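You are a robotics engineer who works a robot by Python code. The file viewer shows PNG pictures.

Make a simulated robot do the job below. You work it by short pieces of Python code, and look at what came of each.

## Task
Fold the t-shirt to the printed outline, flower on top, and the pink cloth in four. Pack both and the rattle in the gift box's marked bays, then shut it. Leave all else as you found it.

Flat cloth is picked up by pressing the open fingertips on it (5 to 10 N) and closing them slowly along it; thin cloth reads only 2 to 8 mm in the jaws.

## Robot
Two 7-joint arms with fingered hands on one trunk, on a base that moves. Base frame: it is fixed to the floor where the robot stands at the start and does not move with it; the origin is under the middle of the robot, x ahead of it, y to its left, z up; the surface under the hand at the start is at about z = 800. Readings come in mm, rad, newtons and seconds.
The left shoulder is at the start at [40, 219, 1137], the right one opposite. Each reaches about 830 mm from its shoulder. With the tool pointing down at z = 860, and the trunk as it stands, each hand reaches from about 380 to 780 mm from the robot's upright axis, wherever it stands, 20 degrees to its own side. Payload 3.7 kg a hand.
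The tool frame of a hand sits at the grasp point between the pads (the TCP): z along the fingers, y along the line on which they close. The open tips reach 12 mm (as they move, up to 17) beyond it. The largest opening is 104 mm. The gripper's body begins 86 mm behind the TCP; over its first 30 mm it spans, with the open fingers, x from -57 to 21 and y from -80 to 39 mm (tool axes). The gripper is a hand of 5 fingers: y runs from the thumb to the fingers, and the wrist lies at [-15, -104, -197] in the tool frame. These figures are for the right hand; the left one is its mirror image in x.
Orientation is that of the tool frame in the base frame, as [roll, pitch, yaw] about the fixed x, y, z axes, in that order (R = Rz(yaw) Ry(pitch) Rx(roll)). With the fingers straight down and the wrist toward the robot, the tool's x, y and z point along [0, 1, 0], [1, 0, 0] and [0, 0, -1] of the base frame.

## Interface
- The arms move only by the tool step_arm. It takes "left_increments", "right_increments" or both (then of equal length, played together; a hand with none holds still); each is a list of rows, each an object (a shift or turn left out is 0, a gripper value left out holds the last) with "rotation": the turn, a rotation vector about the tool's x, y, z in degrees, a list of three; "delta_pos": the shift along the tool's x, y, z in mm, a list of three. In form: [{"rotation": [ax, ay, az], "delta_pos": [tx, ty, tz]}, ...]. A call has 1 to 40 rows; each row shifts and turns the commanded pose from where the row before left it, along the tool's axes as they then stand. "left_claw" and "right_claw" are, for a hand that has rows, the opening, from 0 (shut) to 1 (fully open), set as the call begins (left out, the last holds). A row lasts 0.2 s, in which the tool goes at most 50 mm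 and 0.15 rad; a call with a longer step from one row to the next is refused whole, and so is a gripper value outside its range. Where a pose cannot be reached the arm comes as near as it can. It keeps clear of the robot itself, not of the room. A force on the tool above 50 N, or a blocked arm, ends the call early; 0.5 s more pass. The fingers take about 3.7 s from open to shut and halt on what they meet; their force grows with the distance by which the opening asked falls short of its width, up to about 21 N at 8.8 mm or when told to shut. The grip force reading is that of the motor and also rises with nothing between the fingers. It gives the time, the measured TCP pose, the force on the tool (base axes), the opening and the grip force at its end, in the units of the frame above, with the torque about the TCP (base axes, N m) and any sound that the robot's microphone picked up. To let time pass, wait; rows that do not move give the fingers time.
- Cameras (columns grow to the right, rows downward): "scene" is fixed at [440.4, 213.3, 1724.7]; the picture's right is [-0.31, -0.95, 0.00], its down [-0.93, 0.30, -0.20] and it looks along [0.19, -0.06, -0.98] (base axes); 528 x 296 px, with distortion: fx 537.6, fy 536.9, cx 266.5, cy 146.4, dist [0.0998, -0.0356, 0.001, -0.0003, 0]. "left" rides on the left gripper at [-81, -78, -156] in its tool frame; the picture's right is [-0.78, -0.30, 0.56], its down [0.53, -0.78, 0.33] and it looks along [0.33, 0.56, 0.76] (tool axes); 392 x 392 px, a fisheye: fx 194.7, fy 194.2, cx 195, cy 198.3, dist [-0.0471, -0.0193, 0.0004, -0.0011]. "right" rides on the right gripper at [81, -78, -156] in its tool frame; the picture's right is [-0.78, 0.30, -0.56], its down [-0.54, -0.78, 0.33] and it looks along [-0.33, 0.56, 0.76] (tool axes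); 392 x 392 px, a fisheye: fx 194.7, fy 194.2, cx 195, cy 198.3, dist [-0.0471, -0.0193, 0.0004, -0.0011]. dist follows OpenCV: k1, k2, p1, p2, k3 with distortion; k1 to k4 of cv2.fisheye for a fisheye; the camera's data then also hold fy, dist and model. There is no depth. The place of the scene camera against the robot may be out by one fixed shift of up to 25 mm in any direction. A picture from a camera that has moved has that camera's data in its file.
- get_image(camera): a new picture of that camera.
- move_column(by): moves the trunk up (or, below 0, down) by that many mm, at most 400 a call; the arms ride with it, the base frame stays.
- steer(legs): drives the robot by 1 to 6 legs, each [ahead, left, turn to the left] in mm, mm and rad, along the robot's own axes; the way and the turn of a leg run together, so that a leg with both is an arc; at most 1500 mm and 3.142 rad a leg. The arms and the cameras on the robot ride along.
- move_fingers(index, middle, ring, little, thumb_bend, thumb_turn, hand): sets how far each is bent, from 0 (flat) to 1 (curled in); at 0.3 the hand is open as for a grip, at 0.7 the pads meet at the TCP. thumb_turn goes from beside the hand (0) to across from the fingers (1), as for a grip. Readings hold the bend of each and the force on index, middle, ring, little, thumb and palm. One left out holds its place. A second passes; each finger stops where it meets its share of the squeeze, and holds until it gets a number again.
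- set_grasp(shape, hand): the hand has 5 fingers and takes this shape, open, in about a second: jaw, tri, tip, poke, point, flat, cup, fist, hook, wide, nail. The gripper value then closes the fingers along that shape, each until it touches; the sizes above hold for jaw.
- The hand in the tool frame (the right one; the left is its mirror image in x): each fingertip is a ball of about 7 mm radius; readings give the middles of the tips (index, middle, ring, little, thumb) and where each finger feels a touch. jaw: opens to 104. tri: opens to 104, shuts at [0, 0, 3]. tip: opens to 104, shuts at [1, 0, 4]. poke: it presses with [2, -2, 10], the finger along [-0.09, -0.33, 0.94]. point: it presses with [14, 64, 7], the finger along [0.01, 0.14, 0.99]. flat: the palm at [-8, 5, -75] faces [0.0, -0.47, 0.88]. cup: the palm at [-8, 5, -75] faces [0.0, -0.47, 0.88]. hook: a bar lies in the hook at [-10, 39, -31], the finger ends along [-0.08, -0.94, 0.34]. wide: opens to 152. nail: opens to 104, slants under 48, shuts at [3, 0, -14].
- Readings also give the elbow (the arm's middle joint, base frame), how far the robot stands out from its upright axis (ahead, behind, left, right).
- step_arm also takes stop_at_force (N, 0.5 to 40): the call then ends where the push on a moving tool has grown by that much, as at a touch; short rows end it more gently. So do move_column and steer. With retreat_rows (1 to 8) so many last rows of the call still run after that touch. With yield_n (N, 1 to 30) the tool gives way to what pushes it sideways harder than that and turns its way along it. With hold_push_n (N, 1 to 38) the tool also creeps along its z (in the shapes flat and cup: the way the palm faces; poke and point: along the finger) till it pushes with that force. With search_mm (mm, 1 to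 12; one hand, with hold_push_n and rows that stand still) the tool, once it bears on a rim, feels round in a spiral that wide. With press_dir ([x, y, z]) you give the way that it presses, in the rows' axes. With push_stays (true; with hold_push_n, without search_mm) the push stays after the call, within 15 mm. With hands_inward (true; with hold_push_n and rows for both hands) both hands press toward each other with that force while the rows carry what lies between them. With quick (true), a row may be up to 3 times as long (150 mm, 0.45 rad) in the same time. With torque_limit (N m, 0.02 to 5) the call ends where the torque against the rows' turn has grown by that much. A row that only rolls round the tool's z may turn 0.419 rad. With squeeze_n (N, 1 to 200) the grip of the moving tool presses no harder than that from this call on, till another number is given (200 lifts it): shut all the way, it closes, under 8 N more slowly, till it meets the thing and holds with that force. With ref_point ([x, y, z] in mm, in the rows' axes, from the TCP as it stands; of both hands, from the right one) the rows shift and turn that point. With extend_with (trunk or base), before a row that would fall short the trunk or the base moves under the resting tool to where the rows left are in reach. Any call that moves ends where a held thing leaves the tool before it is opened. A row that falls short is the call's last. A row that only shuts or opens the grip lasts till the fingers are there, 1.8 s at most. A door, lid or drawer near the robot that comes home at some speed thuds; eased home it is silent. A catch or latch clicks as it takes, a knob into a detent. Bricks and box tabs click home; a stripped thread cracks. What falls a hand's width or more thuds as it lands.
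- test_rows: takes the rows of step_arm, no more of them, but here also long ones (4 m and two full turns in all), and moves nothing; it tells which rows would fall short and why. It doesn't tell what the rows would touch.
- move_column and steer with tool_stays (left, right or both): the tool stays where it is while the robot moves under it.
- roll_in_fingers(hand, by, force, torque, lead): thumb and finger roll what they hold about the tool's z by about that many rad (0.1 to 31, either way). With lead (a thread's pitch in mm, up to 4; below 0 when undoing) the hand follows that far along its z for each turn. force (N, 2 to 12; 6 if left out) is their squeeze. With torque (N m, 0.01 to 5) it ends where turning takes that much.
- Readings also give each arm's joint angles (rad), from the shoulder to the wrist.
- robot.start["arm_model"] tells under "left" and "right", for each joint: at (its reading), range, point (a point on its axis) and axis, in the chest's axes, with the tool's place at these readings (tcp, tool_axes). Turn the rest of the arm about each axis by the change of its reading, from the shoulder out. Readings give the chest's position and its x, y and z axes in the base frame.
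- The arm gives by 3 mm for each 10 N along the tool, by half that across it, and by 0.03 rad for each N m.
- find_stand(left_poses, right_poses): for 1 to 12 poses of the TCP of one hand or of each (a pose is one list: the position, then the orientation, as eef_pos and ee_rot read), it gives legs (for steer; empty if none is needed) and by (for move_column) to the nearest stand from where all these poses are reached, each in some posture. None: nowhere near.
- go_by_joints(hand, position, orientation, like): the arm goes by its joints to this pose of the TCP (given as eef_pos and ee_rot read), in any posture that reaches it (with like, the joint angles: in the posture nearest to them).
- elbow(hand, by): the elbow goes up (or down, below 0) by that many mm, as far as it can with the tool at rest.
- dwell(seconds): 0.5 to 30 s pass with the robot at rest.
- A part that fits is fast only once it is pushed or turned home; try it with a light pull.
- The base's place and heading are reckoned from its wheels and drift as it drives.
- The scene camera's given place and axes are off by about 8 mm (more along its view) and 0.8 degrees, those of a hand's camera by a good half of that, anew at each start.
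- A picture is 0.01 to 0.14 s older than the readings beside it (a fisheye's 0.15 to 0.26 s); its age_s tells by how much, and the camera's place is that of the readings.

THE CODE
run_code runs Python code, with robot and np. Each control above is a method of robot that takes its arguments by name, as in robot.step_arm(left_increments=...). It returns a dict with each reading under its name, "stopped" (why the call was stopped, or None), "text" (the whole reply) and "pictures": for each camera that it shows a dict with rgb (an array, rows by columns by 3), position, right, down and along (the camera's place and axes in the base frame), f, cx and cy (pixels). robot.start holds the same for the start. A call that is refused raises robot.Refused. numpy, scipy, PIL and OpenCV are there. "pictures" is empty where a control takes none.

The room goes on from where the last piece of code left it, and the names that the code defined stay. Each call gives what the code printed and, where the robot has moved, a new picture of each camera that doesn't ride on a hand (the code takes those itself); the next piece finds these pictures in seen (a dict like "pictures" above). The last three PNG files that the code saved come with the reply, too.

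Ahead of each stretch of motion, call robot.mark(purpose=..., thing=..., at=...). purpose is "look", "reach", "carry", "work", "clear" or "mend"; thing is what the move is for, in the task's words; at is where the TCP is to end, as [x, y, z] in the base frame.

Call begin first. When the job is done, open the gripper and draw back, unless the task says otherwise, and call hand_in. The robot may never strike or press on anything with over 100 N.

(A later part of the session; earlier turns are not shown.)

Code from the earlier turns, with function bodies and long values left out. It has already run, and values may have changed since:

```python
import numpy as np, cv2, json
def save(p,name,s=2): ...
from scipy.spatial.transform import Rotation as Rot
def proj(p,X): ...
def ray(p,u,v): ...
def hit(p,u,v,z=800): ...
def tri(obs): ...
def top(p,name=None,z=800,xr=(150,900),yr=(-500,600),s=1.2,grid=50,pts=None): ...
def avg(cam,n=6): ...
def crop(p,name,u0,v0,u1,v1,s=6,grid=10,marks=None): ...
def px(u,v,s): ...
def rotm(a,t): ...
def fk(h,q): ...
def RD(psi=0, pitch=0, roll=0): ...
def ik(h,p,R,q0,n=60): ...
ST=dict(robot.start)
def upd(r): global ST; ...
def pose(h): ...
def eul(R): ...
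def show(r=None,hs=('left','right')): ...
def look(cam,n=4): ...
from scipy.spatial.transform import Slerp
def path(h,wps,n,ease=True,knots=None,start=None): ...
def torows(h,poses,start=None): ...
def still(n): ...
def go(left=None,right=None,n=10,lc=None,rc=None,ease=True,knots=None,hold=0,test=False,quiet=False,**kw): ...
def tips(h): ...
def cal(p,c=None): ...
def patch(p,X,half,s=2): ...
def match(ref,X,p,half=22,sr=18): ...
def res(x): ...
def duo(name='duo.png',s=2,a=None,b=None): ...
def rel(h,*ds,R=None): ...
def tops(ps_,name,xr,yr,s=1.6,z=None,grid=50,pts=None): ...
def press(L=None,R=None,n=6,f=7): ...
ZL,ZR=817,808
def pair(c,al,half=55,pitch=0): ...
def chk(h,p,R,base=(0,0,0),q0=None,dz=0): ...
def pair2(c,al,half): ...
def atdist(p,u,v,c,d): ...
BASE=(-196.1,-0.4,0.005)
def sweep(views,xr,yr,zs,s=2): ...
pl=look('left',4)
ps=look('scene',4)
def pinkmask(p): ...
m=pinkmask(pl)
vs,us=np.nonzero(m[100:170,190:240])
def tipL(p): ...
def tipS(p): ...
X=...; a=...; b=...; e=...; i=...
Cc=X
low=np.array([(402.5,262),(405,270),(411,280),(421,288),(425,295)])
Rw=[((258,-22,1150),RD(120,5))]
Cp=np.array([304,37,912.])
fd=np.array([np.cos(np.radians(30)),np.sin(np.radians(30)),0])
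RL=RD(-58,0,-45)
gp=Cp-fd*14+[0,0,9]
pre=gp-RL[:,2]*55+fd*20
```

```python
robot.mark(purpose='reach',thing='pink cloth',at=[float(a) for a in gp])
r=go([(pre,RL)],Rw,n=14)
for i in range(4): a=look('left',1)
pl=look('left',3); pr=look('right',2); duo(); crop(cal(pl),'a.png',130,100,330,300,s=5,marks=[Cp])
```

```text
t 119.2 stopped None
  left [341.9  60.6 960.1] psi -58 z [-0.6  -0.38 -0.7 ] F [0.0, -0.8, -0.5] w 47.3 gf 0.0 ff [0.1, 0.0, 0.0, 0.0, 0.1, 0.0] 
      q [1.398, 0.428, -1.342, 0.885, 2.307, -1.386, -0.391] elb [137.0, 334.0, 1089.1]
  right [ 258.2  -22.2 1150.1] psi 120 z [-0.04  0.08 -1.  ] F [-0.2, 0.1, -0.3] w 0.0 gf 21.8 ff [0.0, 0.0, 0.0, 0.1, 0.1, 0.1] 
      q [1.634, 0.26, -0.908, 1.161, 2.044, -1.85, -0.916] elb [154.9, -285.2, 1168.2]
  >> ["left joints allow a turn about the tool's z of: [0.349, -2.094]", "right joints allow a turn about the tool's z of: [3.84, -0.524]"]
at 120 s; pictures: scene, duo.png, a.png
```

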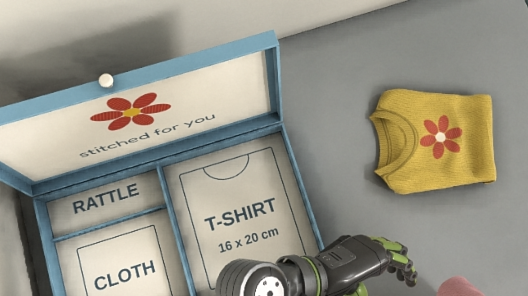

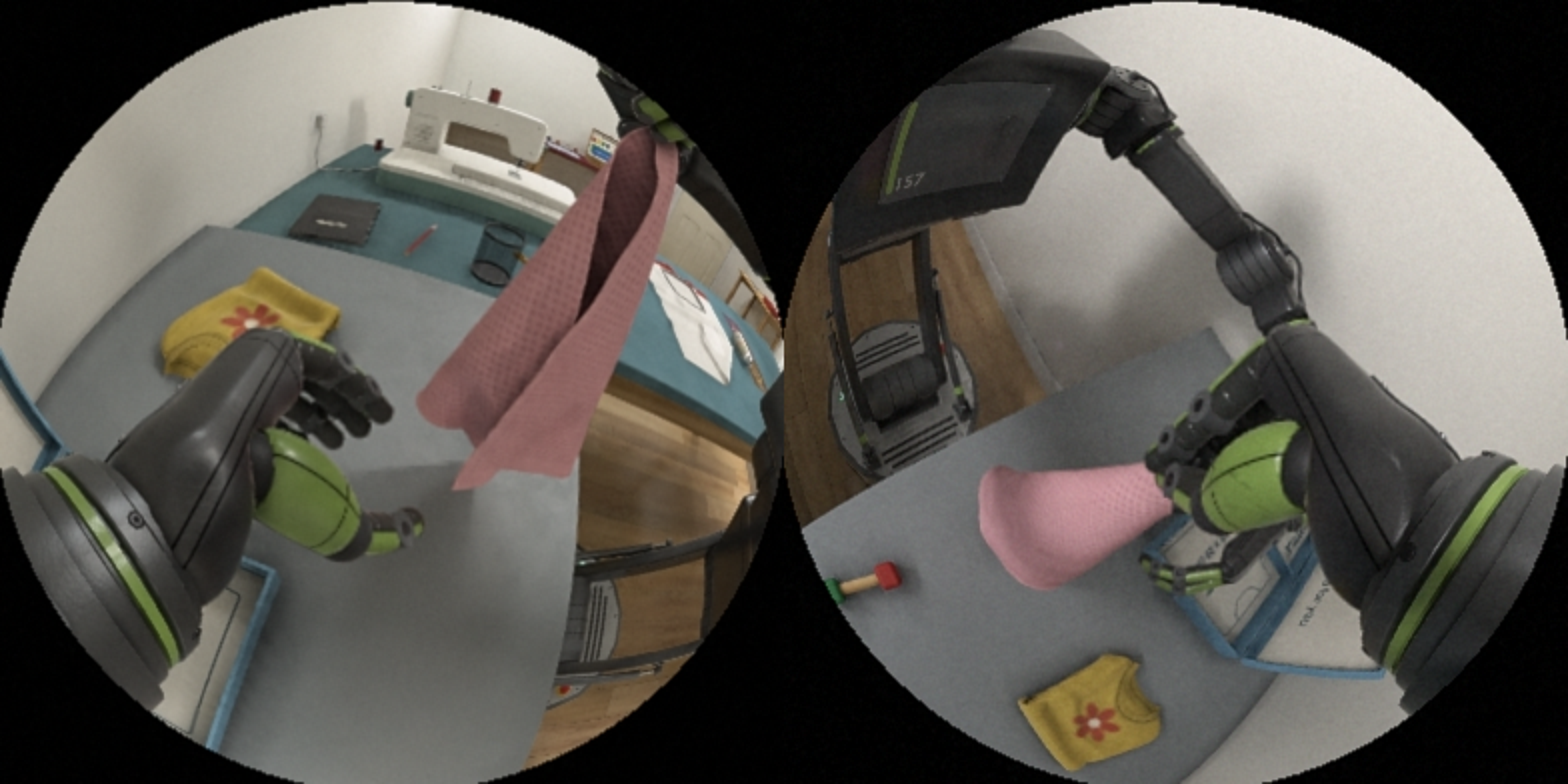

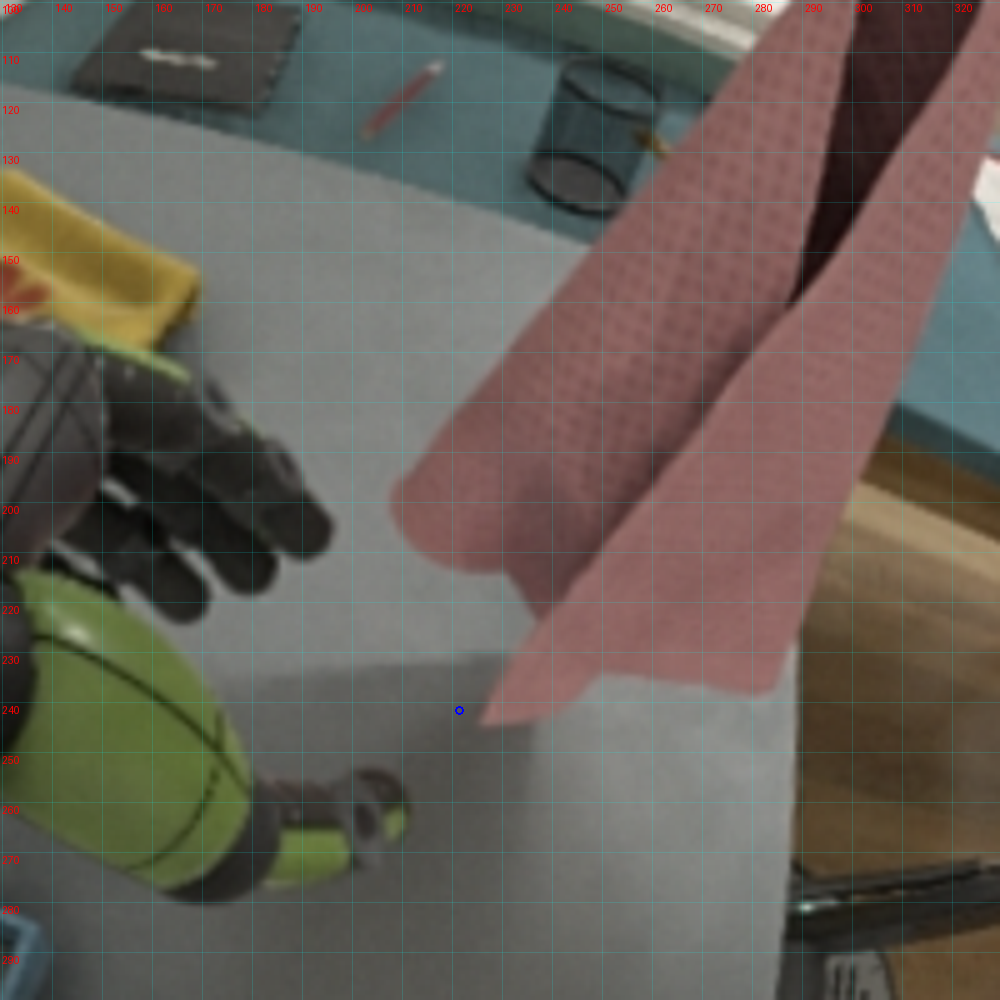

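```python
def sph(p,u,v,c,d):
    r_=ray(p,u,v); o=p['position']-c; b=o@r_; t=-b+np.sqrt(b*b-(o@o-d*d)); return p['position']+t*r_
Cs=[]
for i in range(4):
    a=look('left',1); m=pinkmask(a); vs,us=np.nonzero(m[226:262,210:240]); s=us-vs*0.6; k=s<=s.min()+1
    uv=(us[k].mean()+209.5,vs[k].mean()+226.5); X=sph(cal(a),*uv,pose('right')[0],249.5); Cs.append(X); print(uv,X.round(0))
Cp=np.mean(Cs,0); gp=Cp-fd*14+[0,0,9]; print(gp)
r=go([(gp+fd*18+[0,0,8],RL),(gp,RL)],None,n=8,lc=0.36)
pl=look('left',2); crop(cal(pl),'a.png',130,150,280,300,s=7)
```

```text
(np.float64(226.83333333333334), np.float64(244.16666666666666)) [296.  38. 911.]
(np.float64(227.16666666666666), np.float64(243.83333333333334)) [296.  37. 911.]
(np.float64(227.0), np.float64(243.5)) [296.  37. 911.]
(np.float64(227.0), np.float64(243.5)) [296.  37. 911.]
[283.89473524  30.18744073 919.74078058]
t 121.6 stopped None
  left [284.1  29.7 919.1] psi -58 z [-0.6  -0.37 -0.71] F [0.3, -0.7, -0.6] w 37.7 gf 0.2 ff [0.1, 0.0, 0.0, 0.0, 0.1, 0.0] 
      q [1.306, 0.55, -1.398, 1.262, 2.262, -1.143, -0.276] elb [115.9, 368.9, 1067.0]
  >> ["left joints allow a turn about the tool's z of: [0.873, -2.618]"]
at 122 s; pictures: scene, a.png
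```

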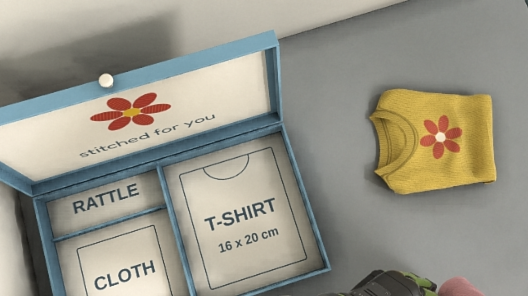

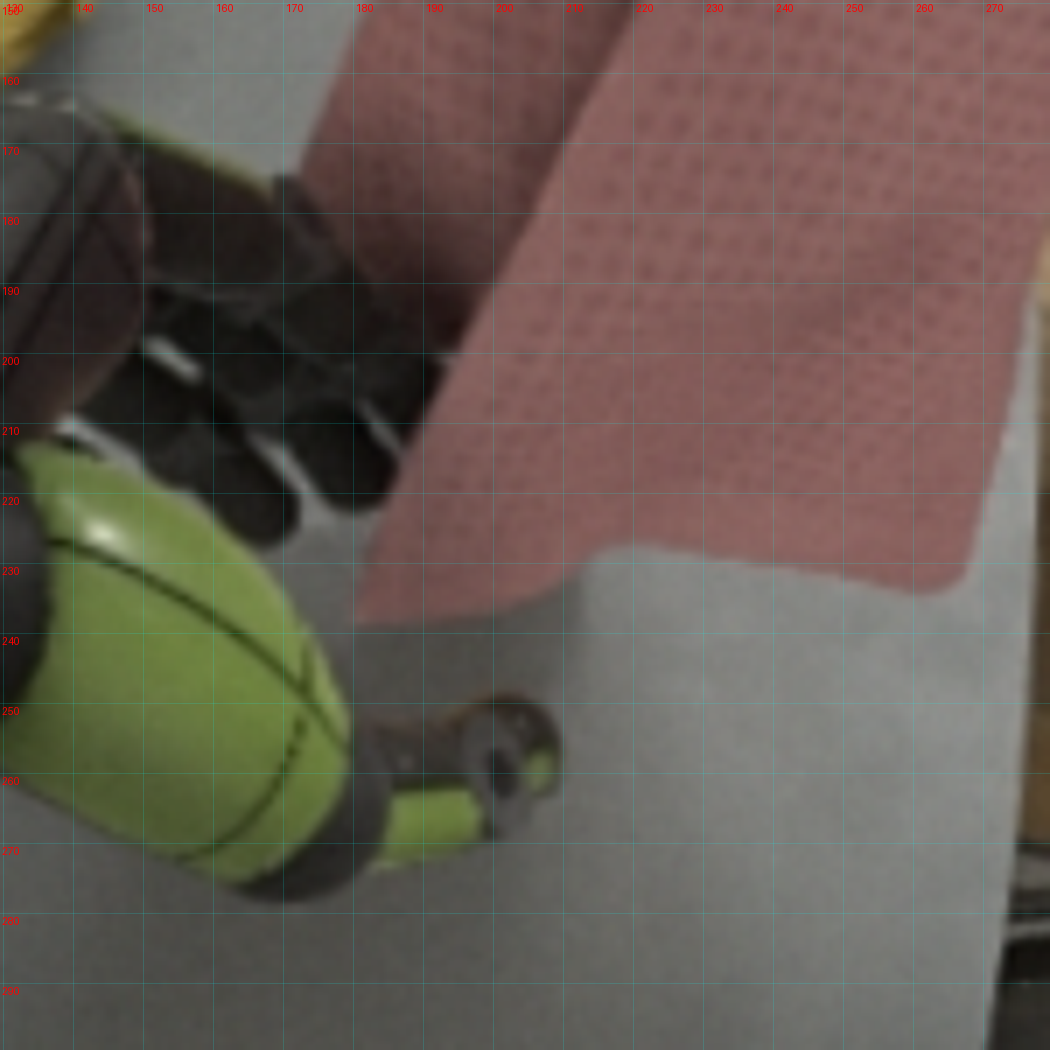

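```python
X,e=tri([(cal(a),225.8,244.5),(cal(pl),180.3,238.7)]); p,R=pose('left'); print(X.round(0),e,'tool',(R.T@(X-p)).round(0))
X2,e=tri([(cal(a),240,242),(cal(pl),203,235.5)]); print(X2.round(0),e,'tool',(R.T@(X2-p)).round(0))
up=(pose('right')[0]-X)/np.linalg.norm(pose('right')[0]-X); print('up edge',(R.T@up).round(2))
print(proj(cal(pl),p+R@np.array([0,-4,4.])))
```

```text
[295.  32. 899.] [array([ 0. , -0.1]), array([-0. ,  0.1])] tool [22.  4.  7.]
[271.  14. 885.] [array([ 0.1, -0.6]), array([-0.1,  0.7])] tool [10.  7. 38.]
up edge [-0.85  0.1  -0.52]
[196.87540288 235.35183749]
at 122 s; pictures: none, as the robot has not moved
```

```python
robot.mark(purpose='work',thing='pink cloth',at=[282,28,922])
r=go(rel('left',R@np.array([-4,2,1.])),None,n=3,ease=False,hold=5,lc=0)
print(ST['left_fingertips'])
pl=look('left',2); crop(cal(pl),'a.png',130,150,280,300,s=7)
```

```text
t 123.9 stopped None
  left [281.7  26.1 921.5] psi -58 z [-0.6  -0.37 -0.71] F [0.1, -0.5, -0.4] w 0.0 gf 11.1 ff [0.1, 0.1, 0.1, 0.0, 0.0, 0.0] 
      q [1.309, 0.55, -1.396, 1.276, 2.258, -1.134, -0.262] elb [115.9, 368.9, 1067.0]
  >> ["left joints allow a turn about the tool's z of: [1.047, -2.618]"]
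[[-5.6, 6.2, 4.7], [11.4, 2.7, 6.3], [28.1, -0.1, 0.1], [42.4, 2.1, -12.2], [-0.1, -9.2, 4.9]]
at 124 s; pictures: scene, a.png
```

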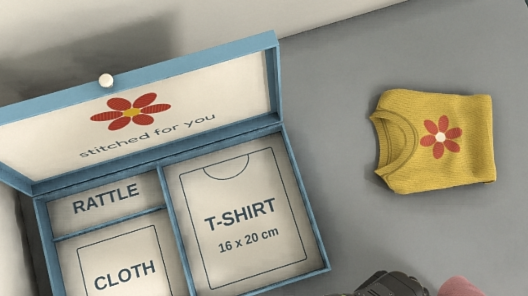

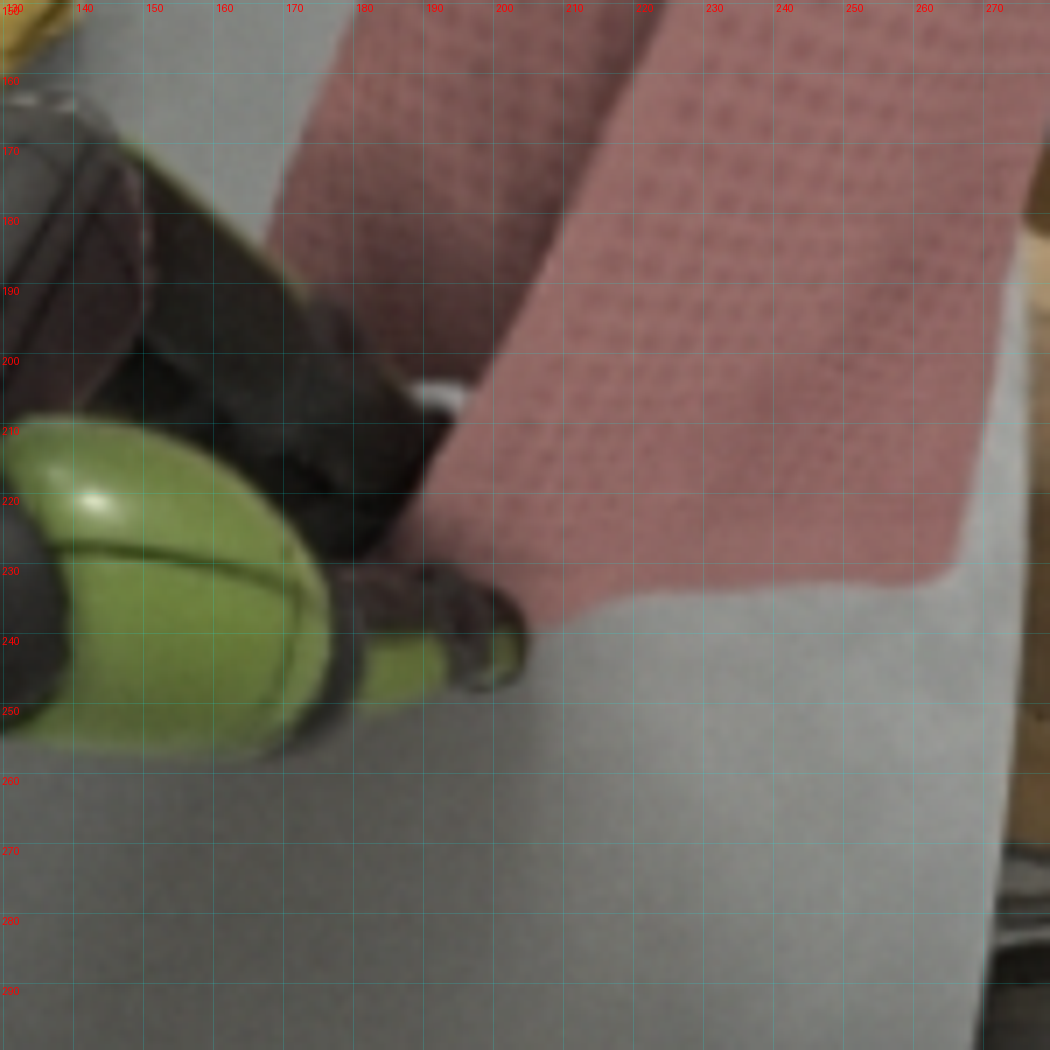

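```python
pL,RL0=pose('left'); pR,RR0=pose('right')
m0=(pL+pR)/2; d0=(pL-pR); m1=np.array([245,-20,1085.]); d1=np.array([0,230,8.])
RL1=RD(-8,15,0); RR1=RD(8,15,0)
sl=Slerp([0,1],Rot.from_matrix([RL0,RL1])); sr=Slerp([0,1],Rot.from_matrix([RR0,RR1]))
Lw=[];Rw=[]
for s in (0.25,0.5,0.75,1):
    d=d0*(1-s)+d1*s; d=d/np.linalg.norm(d)*(230 if s==1 else 226); m=m0*(1-s)+m1*s
    Lw.append((m+d/2,sl(s).as_matrix())); Rw.append((m-d/2,sr(s).as_matrix()))
t=go(Lw,Rw,n=22,knots=[0,1,2,3,4],test=True)
if 'every row is in reach' in t['text']:
    robot.mark(purpose='work',thing='pink cloth',at=[float(a) for a in Lw[-1][0]])
    r=go(Lw,Rw,n=22,knots=[0,1,2,3,4])
    pl=look('left',2); pl=look('left',2); pr=look('right',2); duo()
```

```text
TEST every row is in reach
left fingertips at the last pose, as now bent (base frame): [[251.0, 89.0, 1086.0], [250.0, 102.0, 1084.0], [249.0, 124.0, 1089.0], [249.0, 139.0, 1101.0], [240.0, 97.0, 1084.0]]
right fingertips at the last pose, as now bent (base frame): [[243.0, -128.0, 1078.0], [248.0, -147.0, 1076.0], [249.0, -162.0, 1080.0], [248.0, -176.0, 1093.0], [240.0, -137.0, 1079.0]]
t 130.5 stopped None
  left [ 244.3   94.8 1089.4] psi -8 z [ 0.26 -0.04 -0.96] F [0.0, -1.7, -0.3] w 0.0 gf 20.8 ff [0.0, 0.1, 0.0, 0.1, 0.0, 0.0] 
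      q [2.073, 0.757, -1.635, 2.292, 1.122, -1.398, 1.475] elb [59.0, 422.8, 1252.1]
  right [ 244.8 -135.9 1081.3] psi 8 z [ 0.26  0.03 -0.97] F [-0.1, 1.6, 0.1] w 0.0 gf 20.4 ff [0.0, 0.0, 0.0, 0.1, 0.1, 0.0] 
      q [1.532, 0.841, -1.061, 2.337, 1.0, -1.67, 1.19] elb [71.1, -443.0, 1136.9]
  >> ["left joints allow a turn about the tool's z of: [4.014, -1.745]", "right joints allow a turn about the tool's z of: [1.745, -4.014]"]
at 131 s; pictures: scene, duo.png
```

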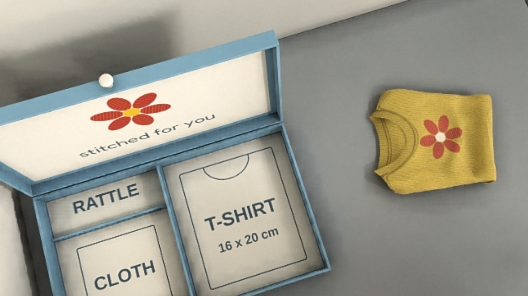

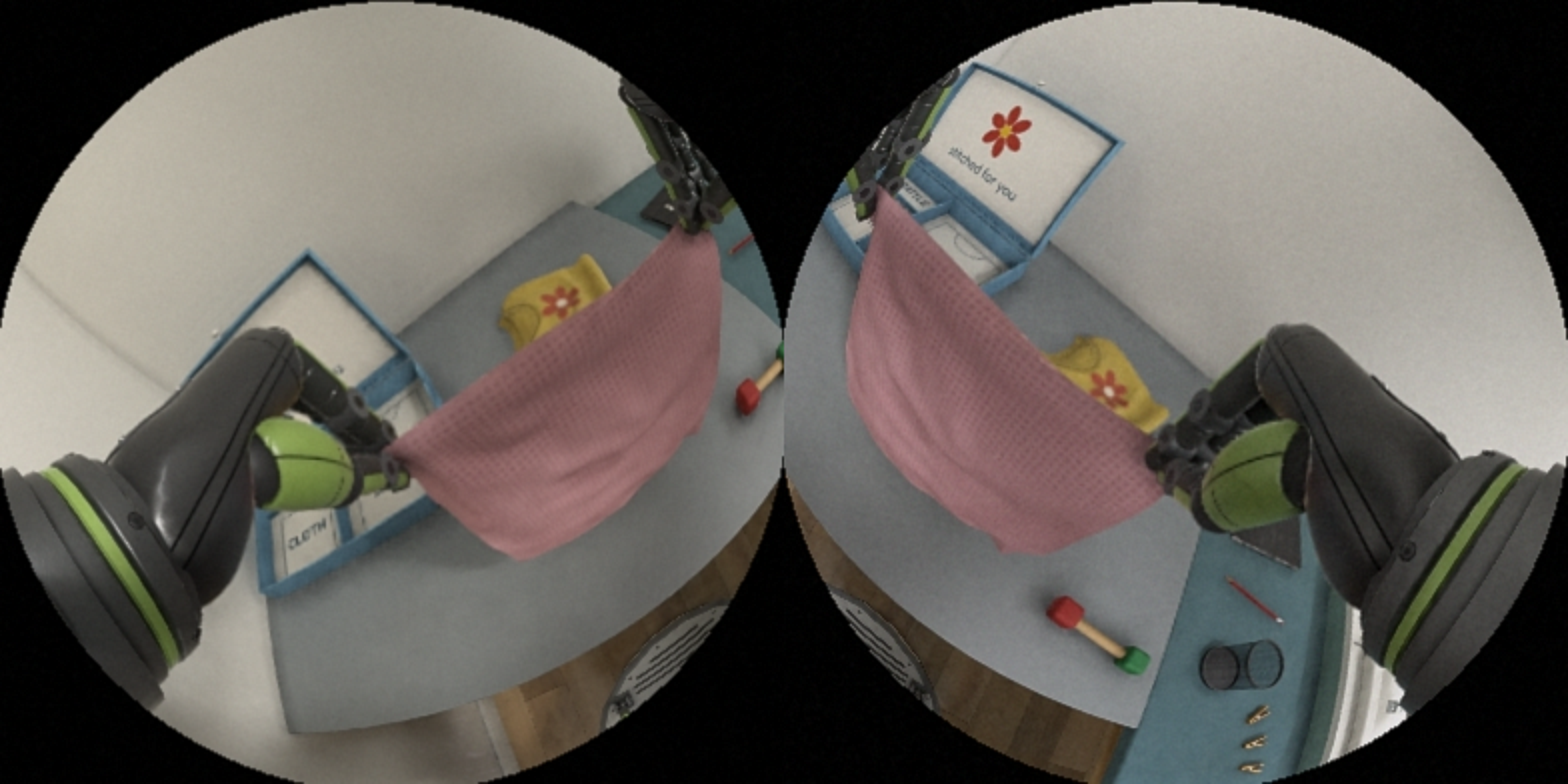

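```python
for i in range(3): look('left',1)
pl=look('left',3); pr=look('right',3)
crop(pl,'a.png',185,100,375,295,s=6); crop(pr,'b.png',20,85,210,290,s=6)
```

```text
at 133 s; pictures: a.png, b.png
```

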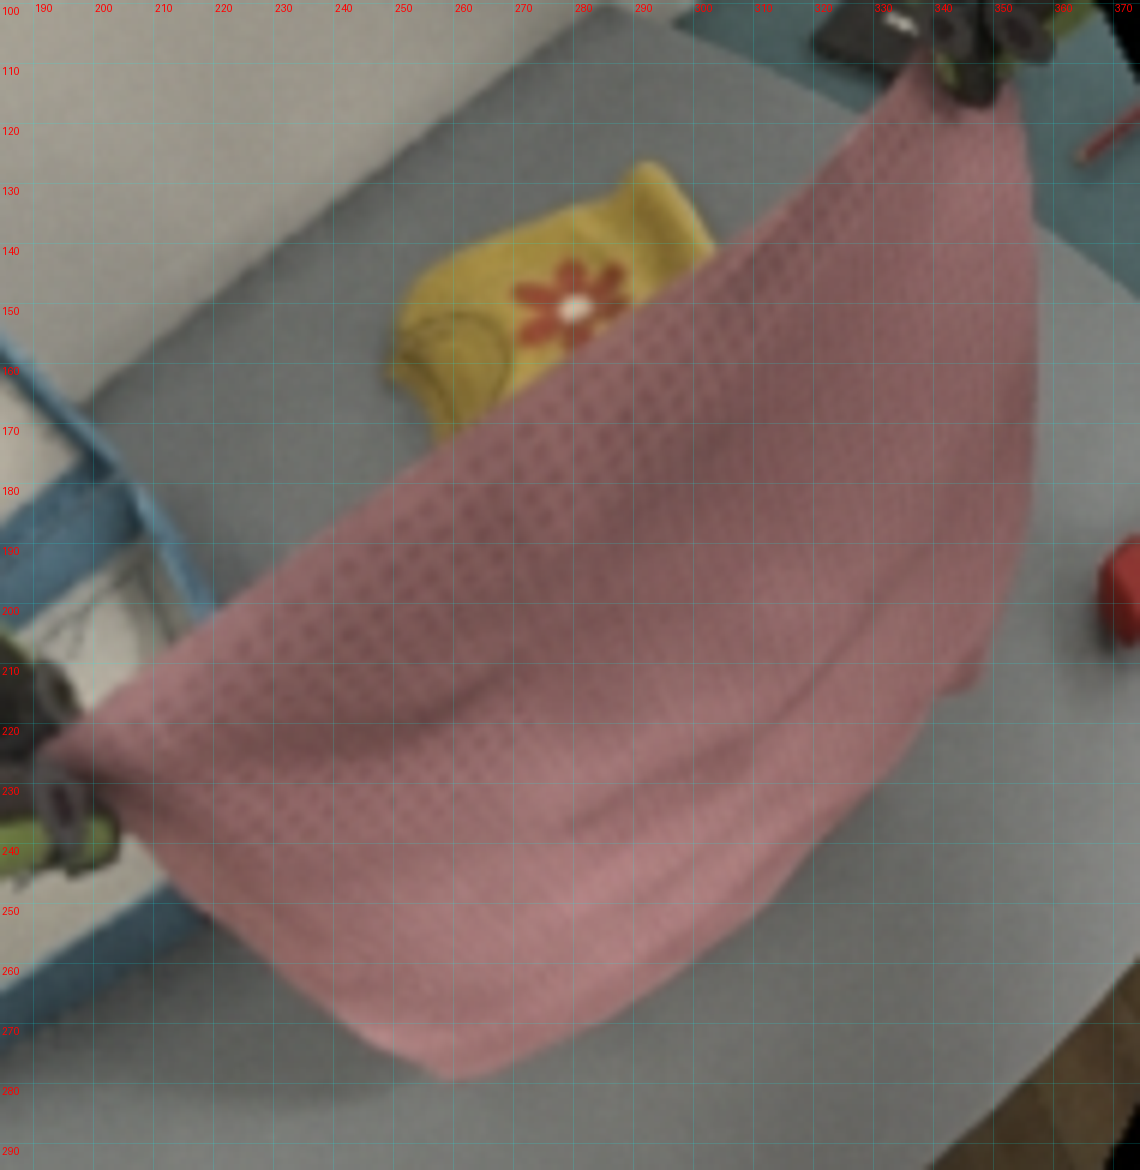

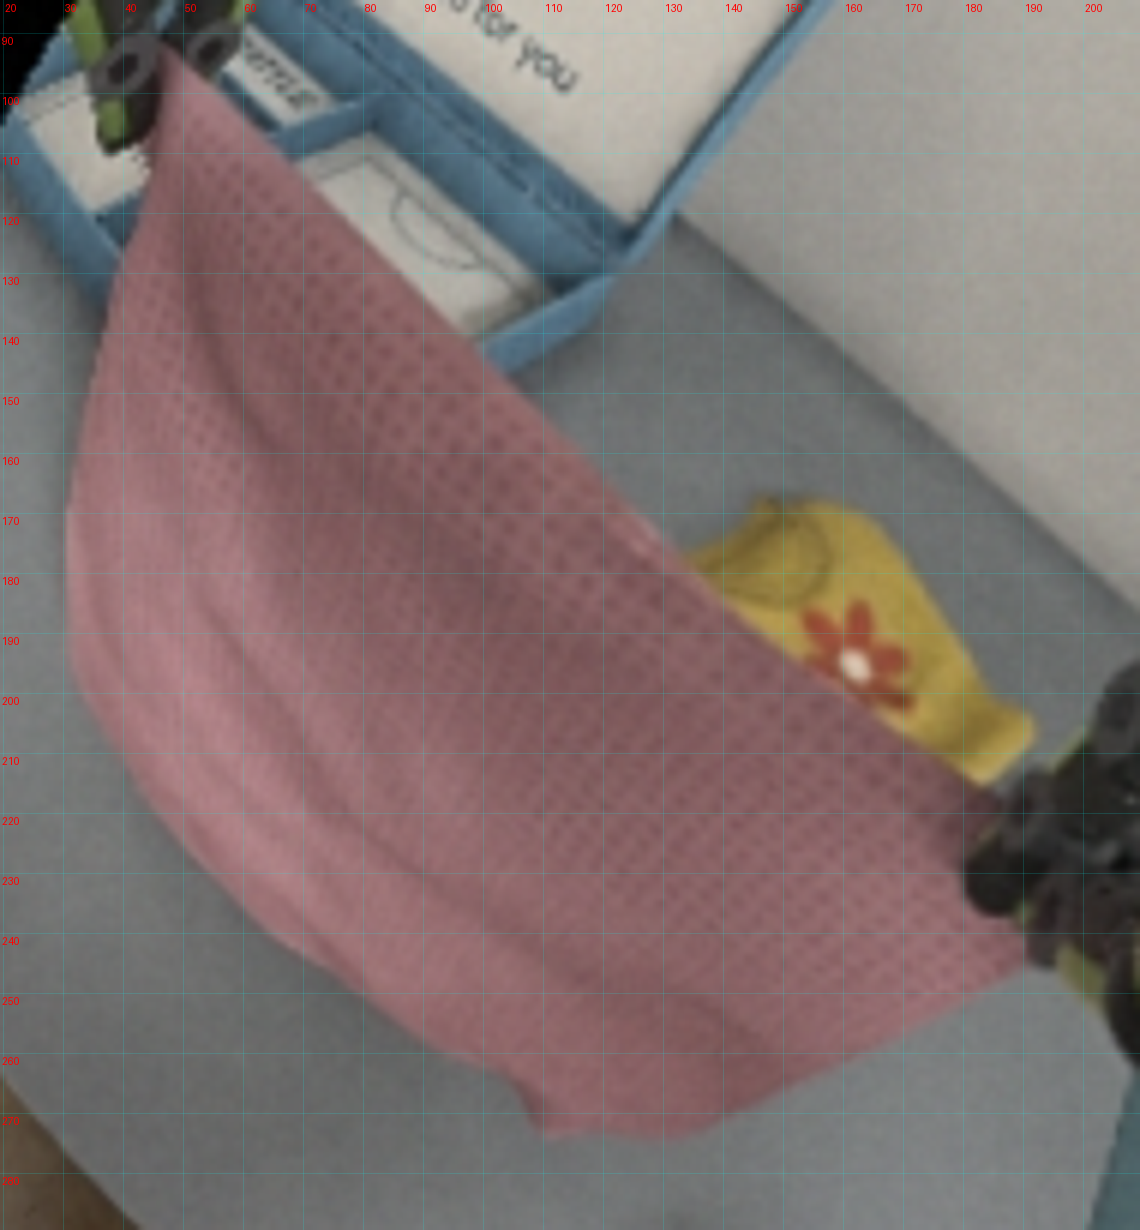

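```python
print(tri([(cal(pl),346,214),(cal(pr),110,273.5)]))
YC=-33; HW=114.5
def two(x,z,pitch,yc=None,hw=None,v=8):
    yc=YC if yc is None else yc; hw=hw or HW
    return ((x,yc+hw,ZL+z),RD(-v,pitch)),((x,yc-hw,ZR+z),RD(v,pitch))
robot.mark(purpose='work',thing='pink cloth',at=[405,YC+HW,ZL+262])
s=two(405,262,15)
r=go([s[0]],[s[1]],n=10)
for i in range(3): look('left',1)
pl=look('left',2); pr=look('right',2); ps=look('scene',2); duo(); crop(cal(ps),'a.png',300,130,528,296,s=6)
```

```text
(array([ 251.30787288, -117.24026799,  825.21766138]), [array([0.3, 0.4]), array([ 0.2, -0.4])])
t 136.0 stopped None
  left [ 405.6   82.3 1078.5] psi -8 z [ 0.25 -0.03 -0.97] F [0.0, -1.0, -0.2] w 0.0 gf 21.1 ff [0.1, 0.0, 0.1, 0.0, 0.0, 0.1] 
      q [1.925, 0.56, -1.703, 1.686, 1.07, -1.127, 1.147] elb [106.8, 370.9, 1231.1]
  right [ 404.9 -145.7 1069.7] psi 8 z [ 0.25  0.04 -0.97] F [0.1, 1.1, -0.1] w 0.0 gf 20.9 ff [0.0, 0.0, 0.0, 0.0, 0.1, 0.1] 
      q [1.485, 0.689, -1.127, 1.751, 0.887, -1.354, 0.841] elb [101.8, -406.8, 1123.0]
  >> ["left joints allow a turn about the tool's z of: [2.094, -2.094]", "right joints allow a turn about the tool's z of: [2.443, -2.269]"]
at 137 s; pictures: scene, duo.png, a.png
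```

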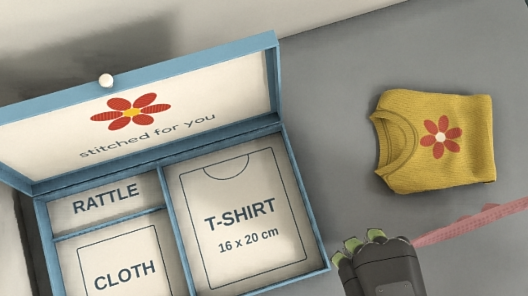

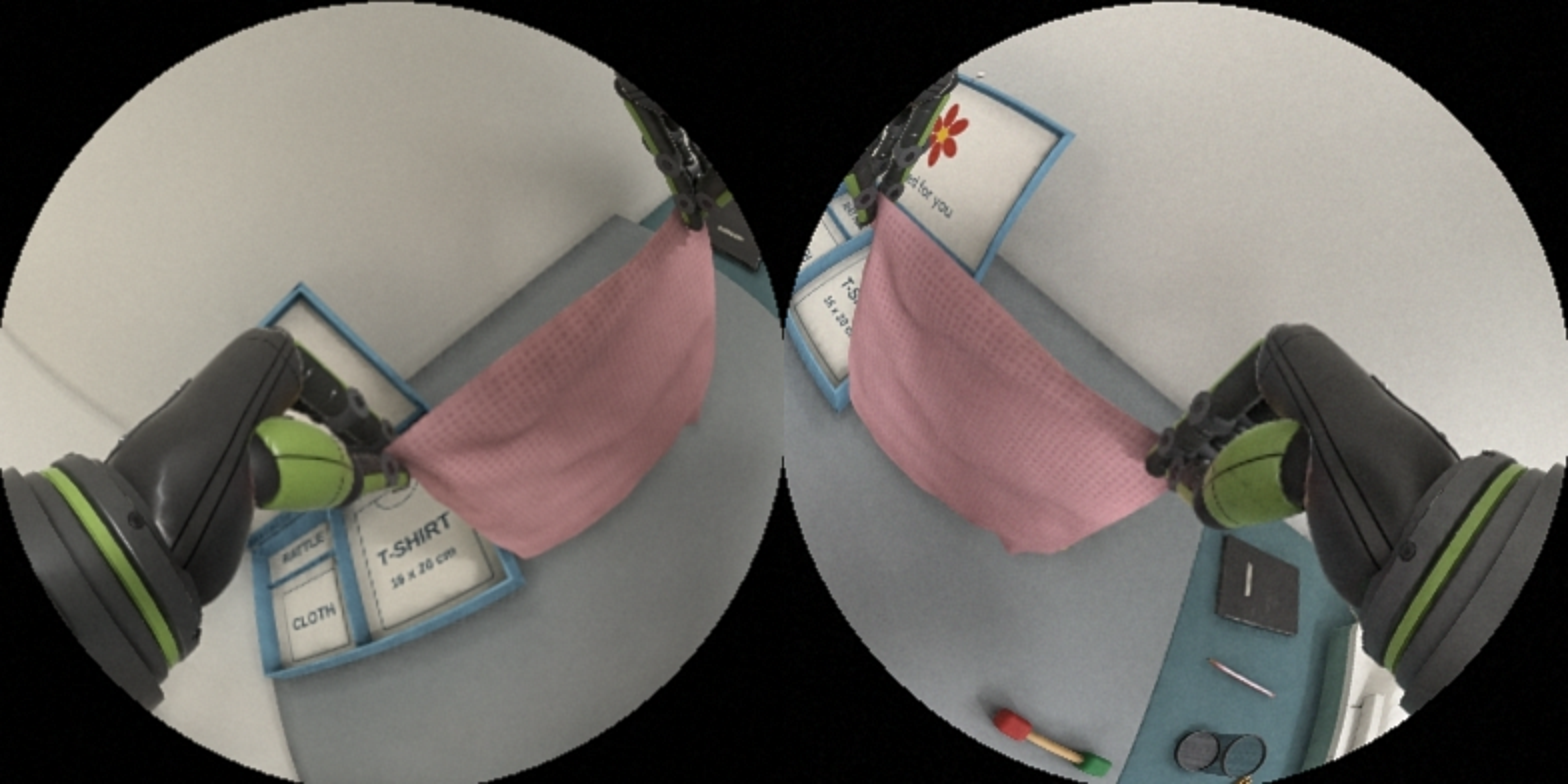

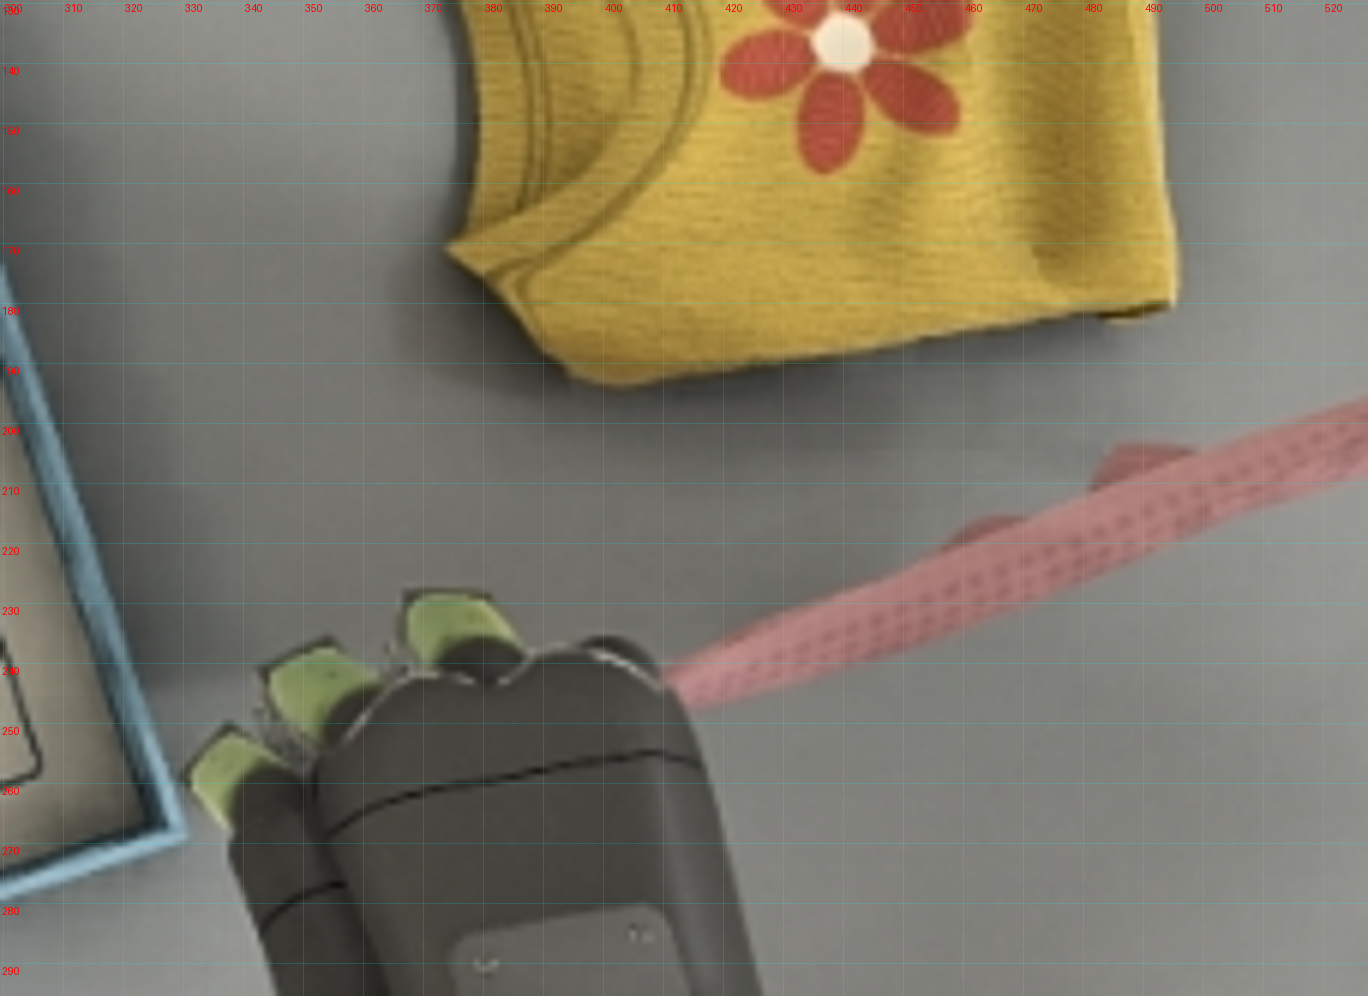

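```python
prof=[(398,243,15),(350,205,12),(285,148,8),(222,88,5)]
seq=[two(*p) for p in prof]
t=go([s[0] for s in seq],[s[1] for s in seq],n=18,test=True)
if 'every row is in reach' in t['text']:
    robot.mark(purpose='work',thing='pink cloth',at=[222,YC+HW,ZL+88])
    r=go([s[0] for s in seq],[s[1] for s in seq],n=18)
    pl=look('left',3); pr=look('right',3); ps=look('scene',2); duo(); tops([pl,pr,ps],'a.png',(180,480),(-210,150),z=800,s=1.5)
```

```text
TEST every row is in reach
left fingertips at the last pose, as now bent (base frame): [[227.0, 75.0, 900.0], [225.0, 88.0, 900.0], [226.0, 109.0, 904.0], [229.0, 124.0, 917.0], [217.0, 81.0, 900.0]]
right fingertips at the last pose, as now bent (base frame): [[219.0, -142.0, 894.0], [228.0, -161.0, 890.0], [227.0, -175.0, 895.0], [228.0, -189.0, 908.0], [223.0, -150.0, 897.0]]
t 141.4 stopped None
  left [222.1  81.6 904.1] psi -8 z [ 0.09 -0.01 -1.  ] F [0.4, -1.4, -0.1] w 0.0 gf 21.1 ff [0.1, 0.0, 0.0, 0.0, 0.0, 0.0] 
      q [1.691, 0.66, -1.873, 2.318, 0.731, -1.36, 1.684] elb [104.9, 398.9, 1161.9]
  right [ 222.9 -147.8  895.8] psi 8 z [ 0.09  0.01 -1.  ] F [-0.1, 1.4, 0.1] w 0.0 gf 21.5 ff [0.0, 0.0, 0.0, 0.1, 0.0, 0.0] 
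      q [1.119, 0.935, -1.293, 2.379, 0.62, -1.454, 1.251] elb [32.0, -462.0, 1052.0]
  >> ["left joints allow a turn about the tool's z of: [0.873, -1.571]", "right joints allow a turn about the tool's z of: [1.571, -4.189]"]
at 141 s; pictures: scene, duo.png, a.png
```

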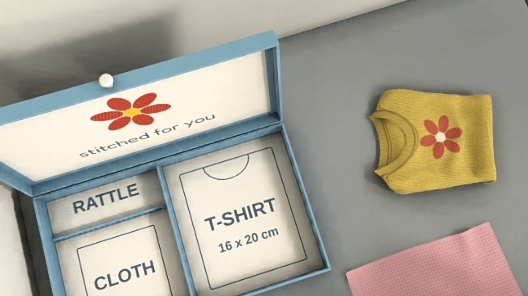

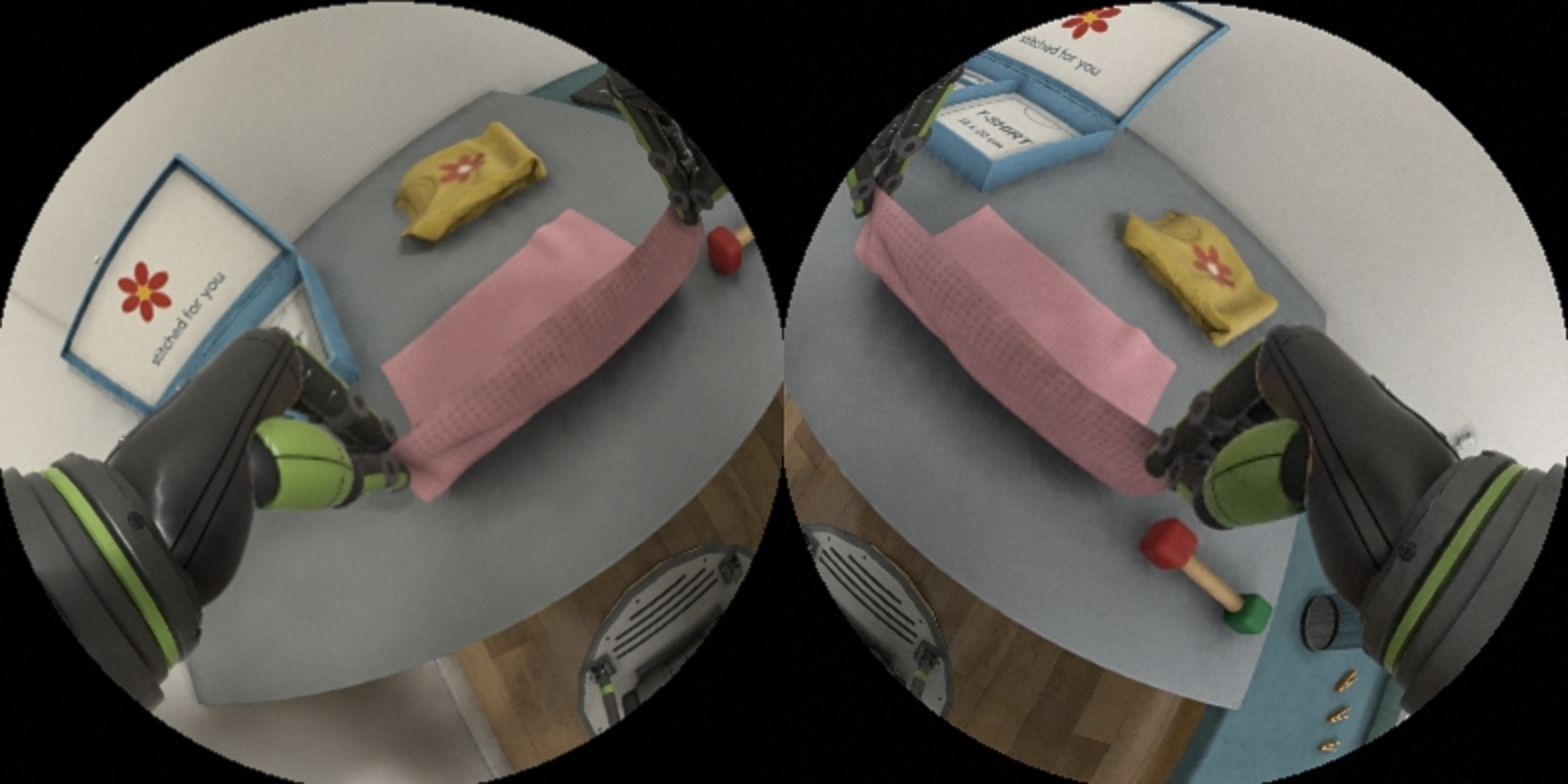

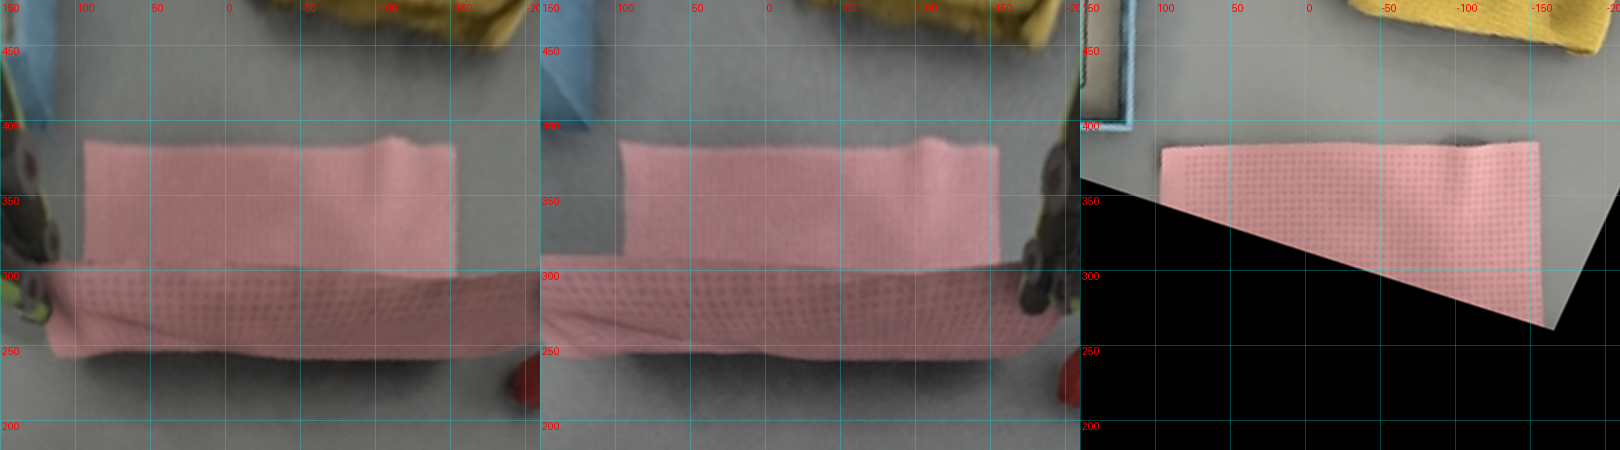

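```python
prof=[(262,103,0),(312,84,-10),(350,45,-20),(368,14,-25)]
seq=[two(*p,yc=-30) for p in prof]
t=go([s[0] for s in seq],[s[1] for s in seq],n=16,test=True)
if 'every row is in reach' in t['text']:
    robot.mark(purpose='work',thing='pink cloth',at=[370,84,ZL+5])
    r=go([s[0] for s in seq],[s[1] for s in seq],n=16)
    pl=look('left',3); pr=look('right',3); ps=look('scene',2); duo(); tops([pl,pr,ps],'a.png',(200,440),(-210,150),z=803,s=1.5)
```

```text
TEST every row is in reach
left fingertips at the last pose, as now bent (base frame): [[370.0, 78.0, 825.0], [368.0, 91.0, 826.0], [372.0, 112.0, 831.0], [381.0, 126.0, 841.0], [361.0, 84.0, 830.0]]
right fingertips at the last pose, as now bent (base frame): [[363.0, -139.0, 821.0], [369.0, -158.0, 815.0], [371.0, -172.0, 821.0], [379.0, -185.0, 832.0], [368.0, -147.0, 822.0]]
t 145.2 stopped None
  left [368.9  83.3 831.5] psi -8 z [-0.41  0.06 -0.91] F [0.5, -2.8, -0.2] w 0.0 gf 21.1 ff [0.0, 0.0, 1.7, 0.0, 0.0, 0.0] 
      q [1.545, 0.318, -1.806, 1.171, 1.492, -1.175, 0.75] elb [150.9, 300.8, 1122.9]
  right [ 367.  -144.3  821.2] psi 8 z [-0.42 -0.06 -0.91] F [-0.7, 1.6, 0.2] w 0.0 gf 21.1 ff [0.1, 0.0, 0.0, 0.0, 0.0, 0.1] 
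      q [1.26, 0.464, -1.323, 1.237, 1.152, -1.403, 0.611] elb [125.0, -343.1, 1051.2]
  >> ["left joints allow a turn about the tool's z of: [1.047, -1.222]", "right joints allow a turn about the tool's z of: [1.396, -1.047]"]
at 145 s; pictures: scene, duo.png, a.png
```

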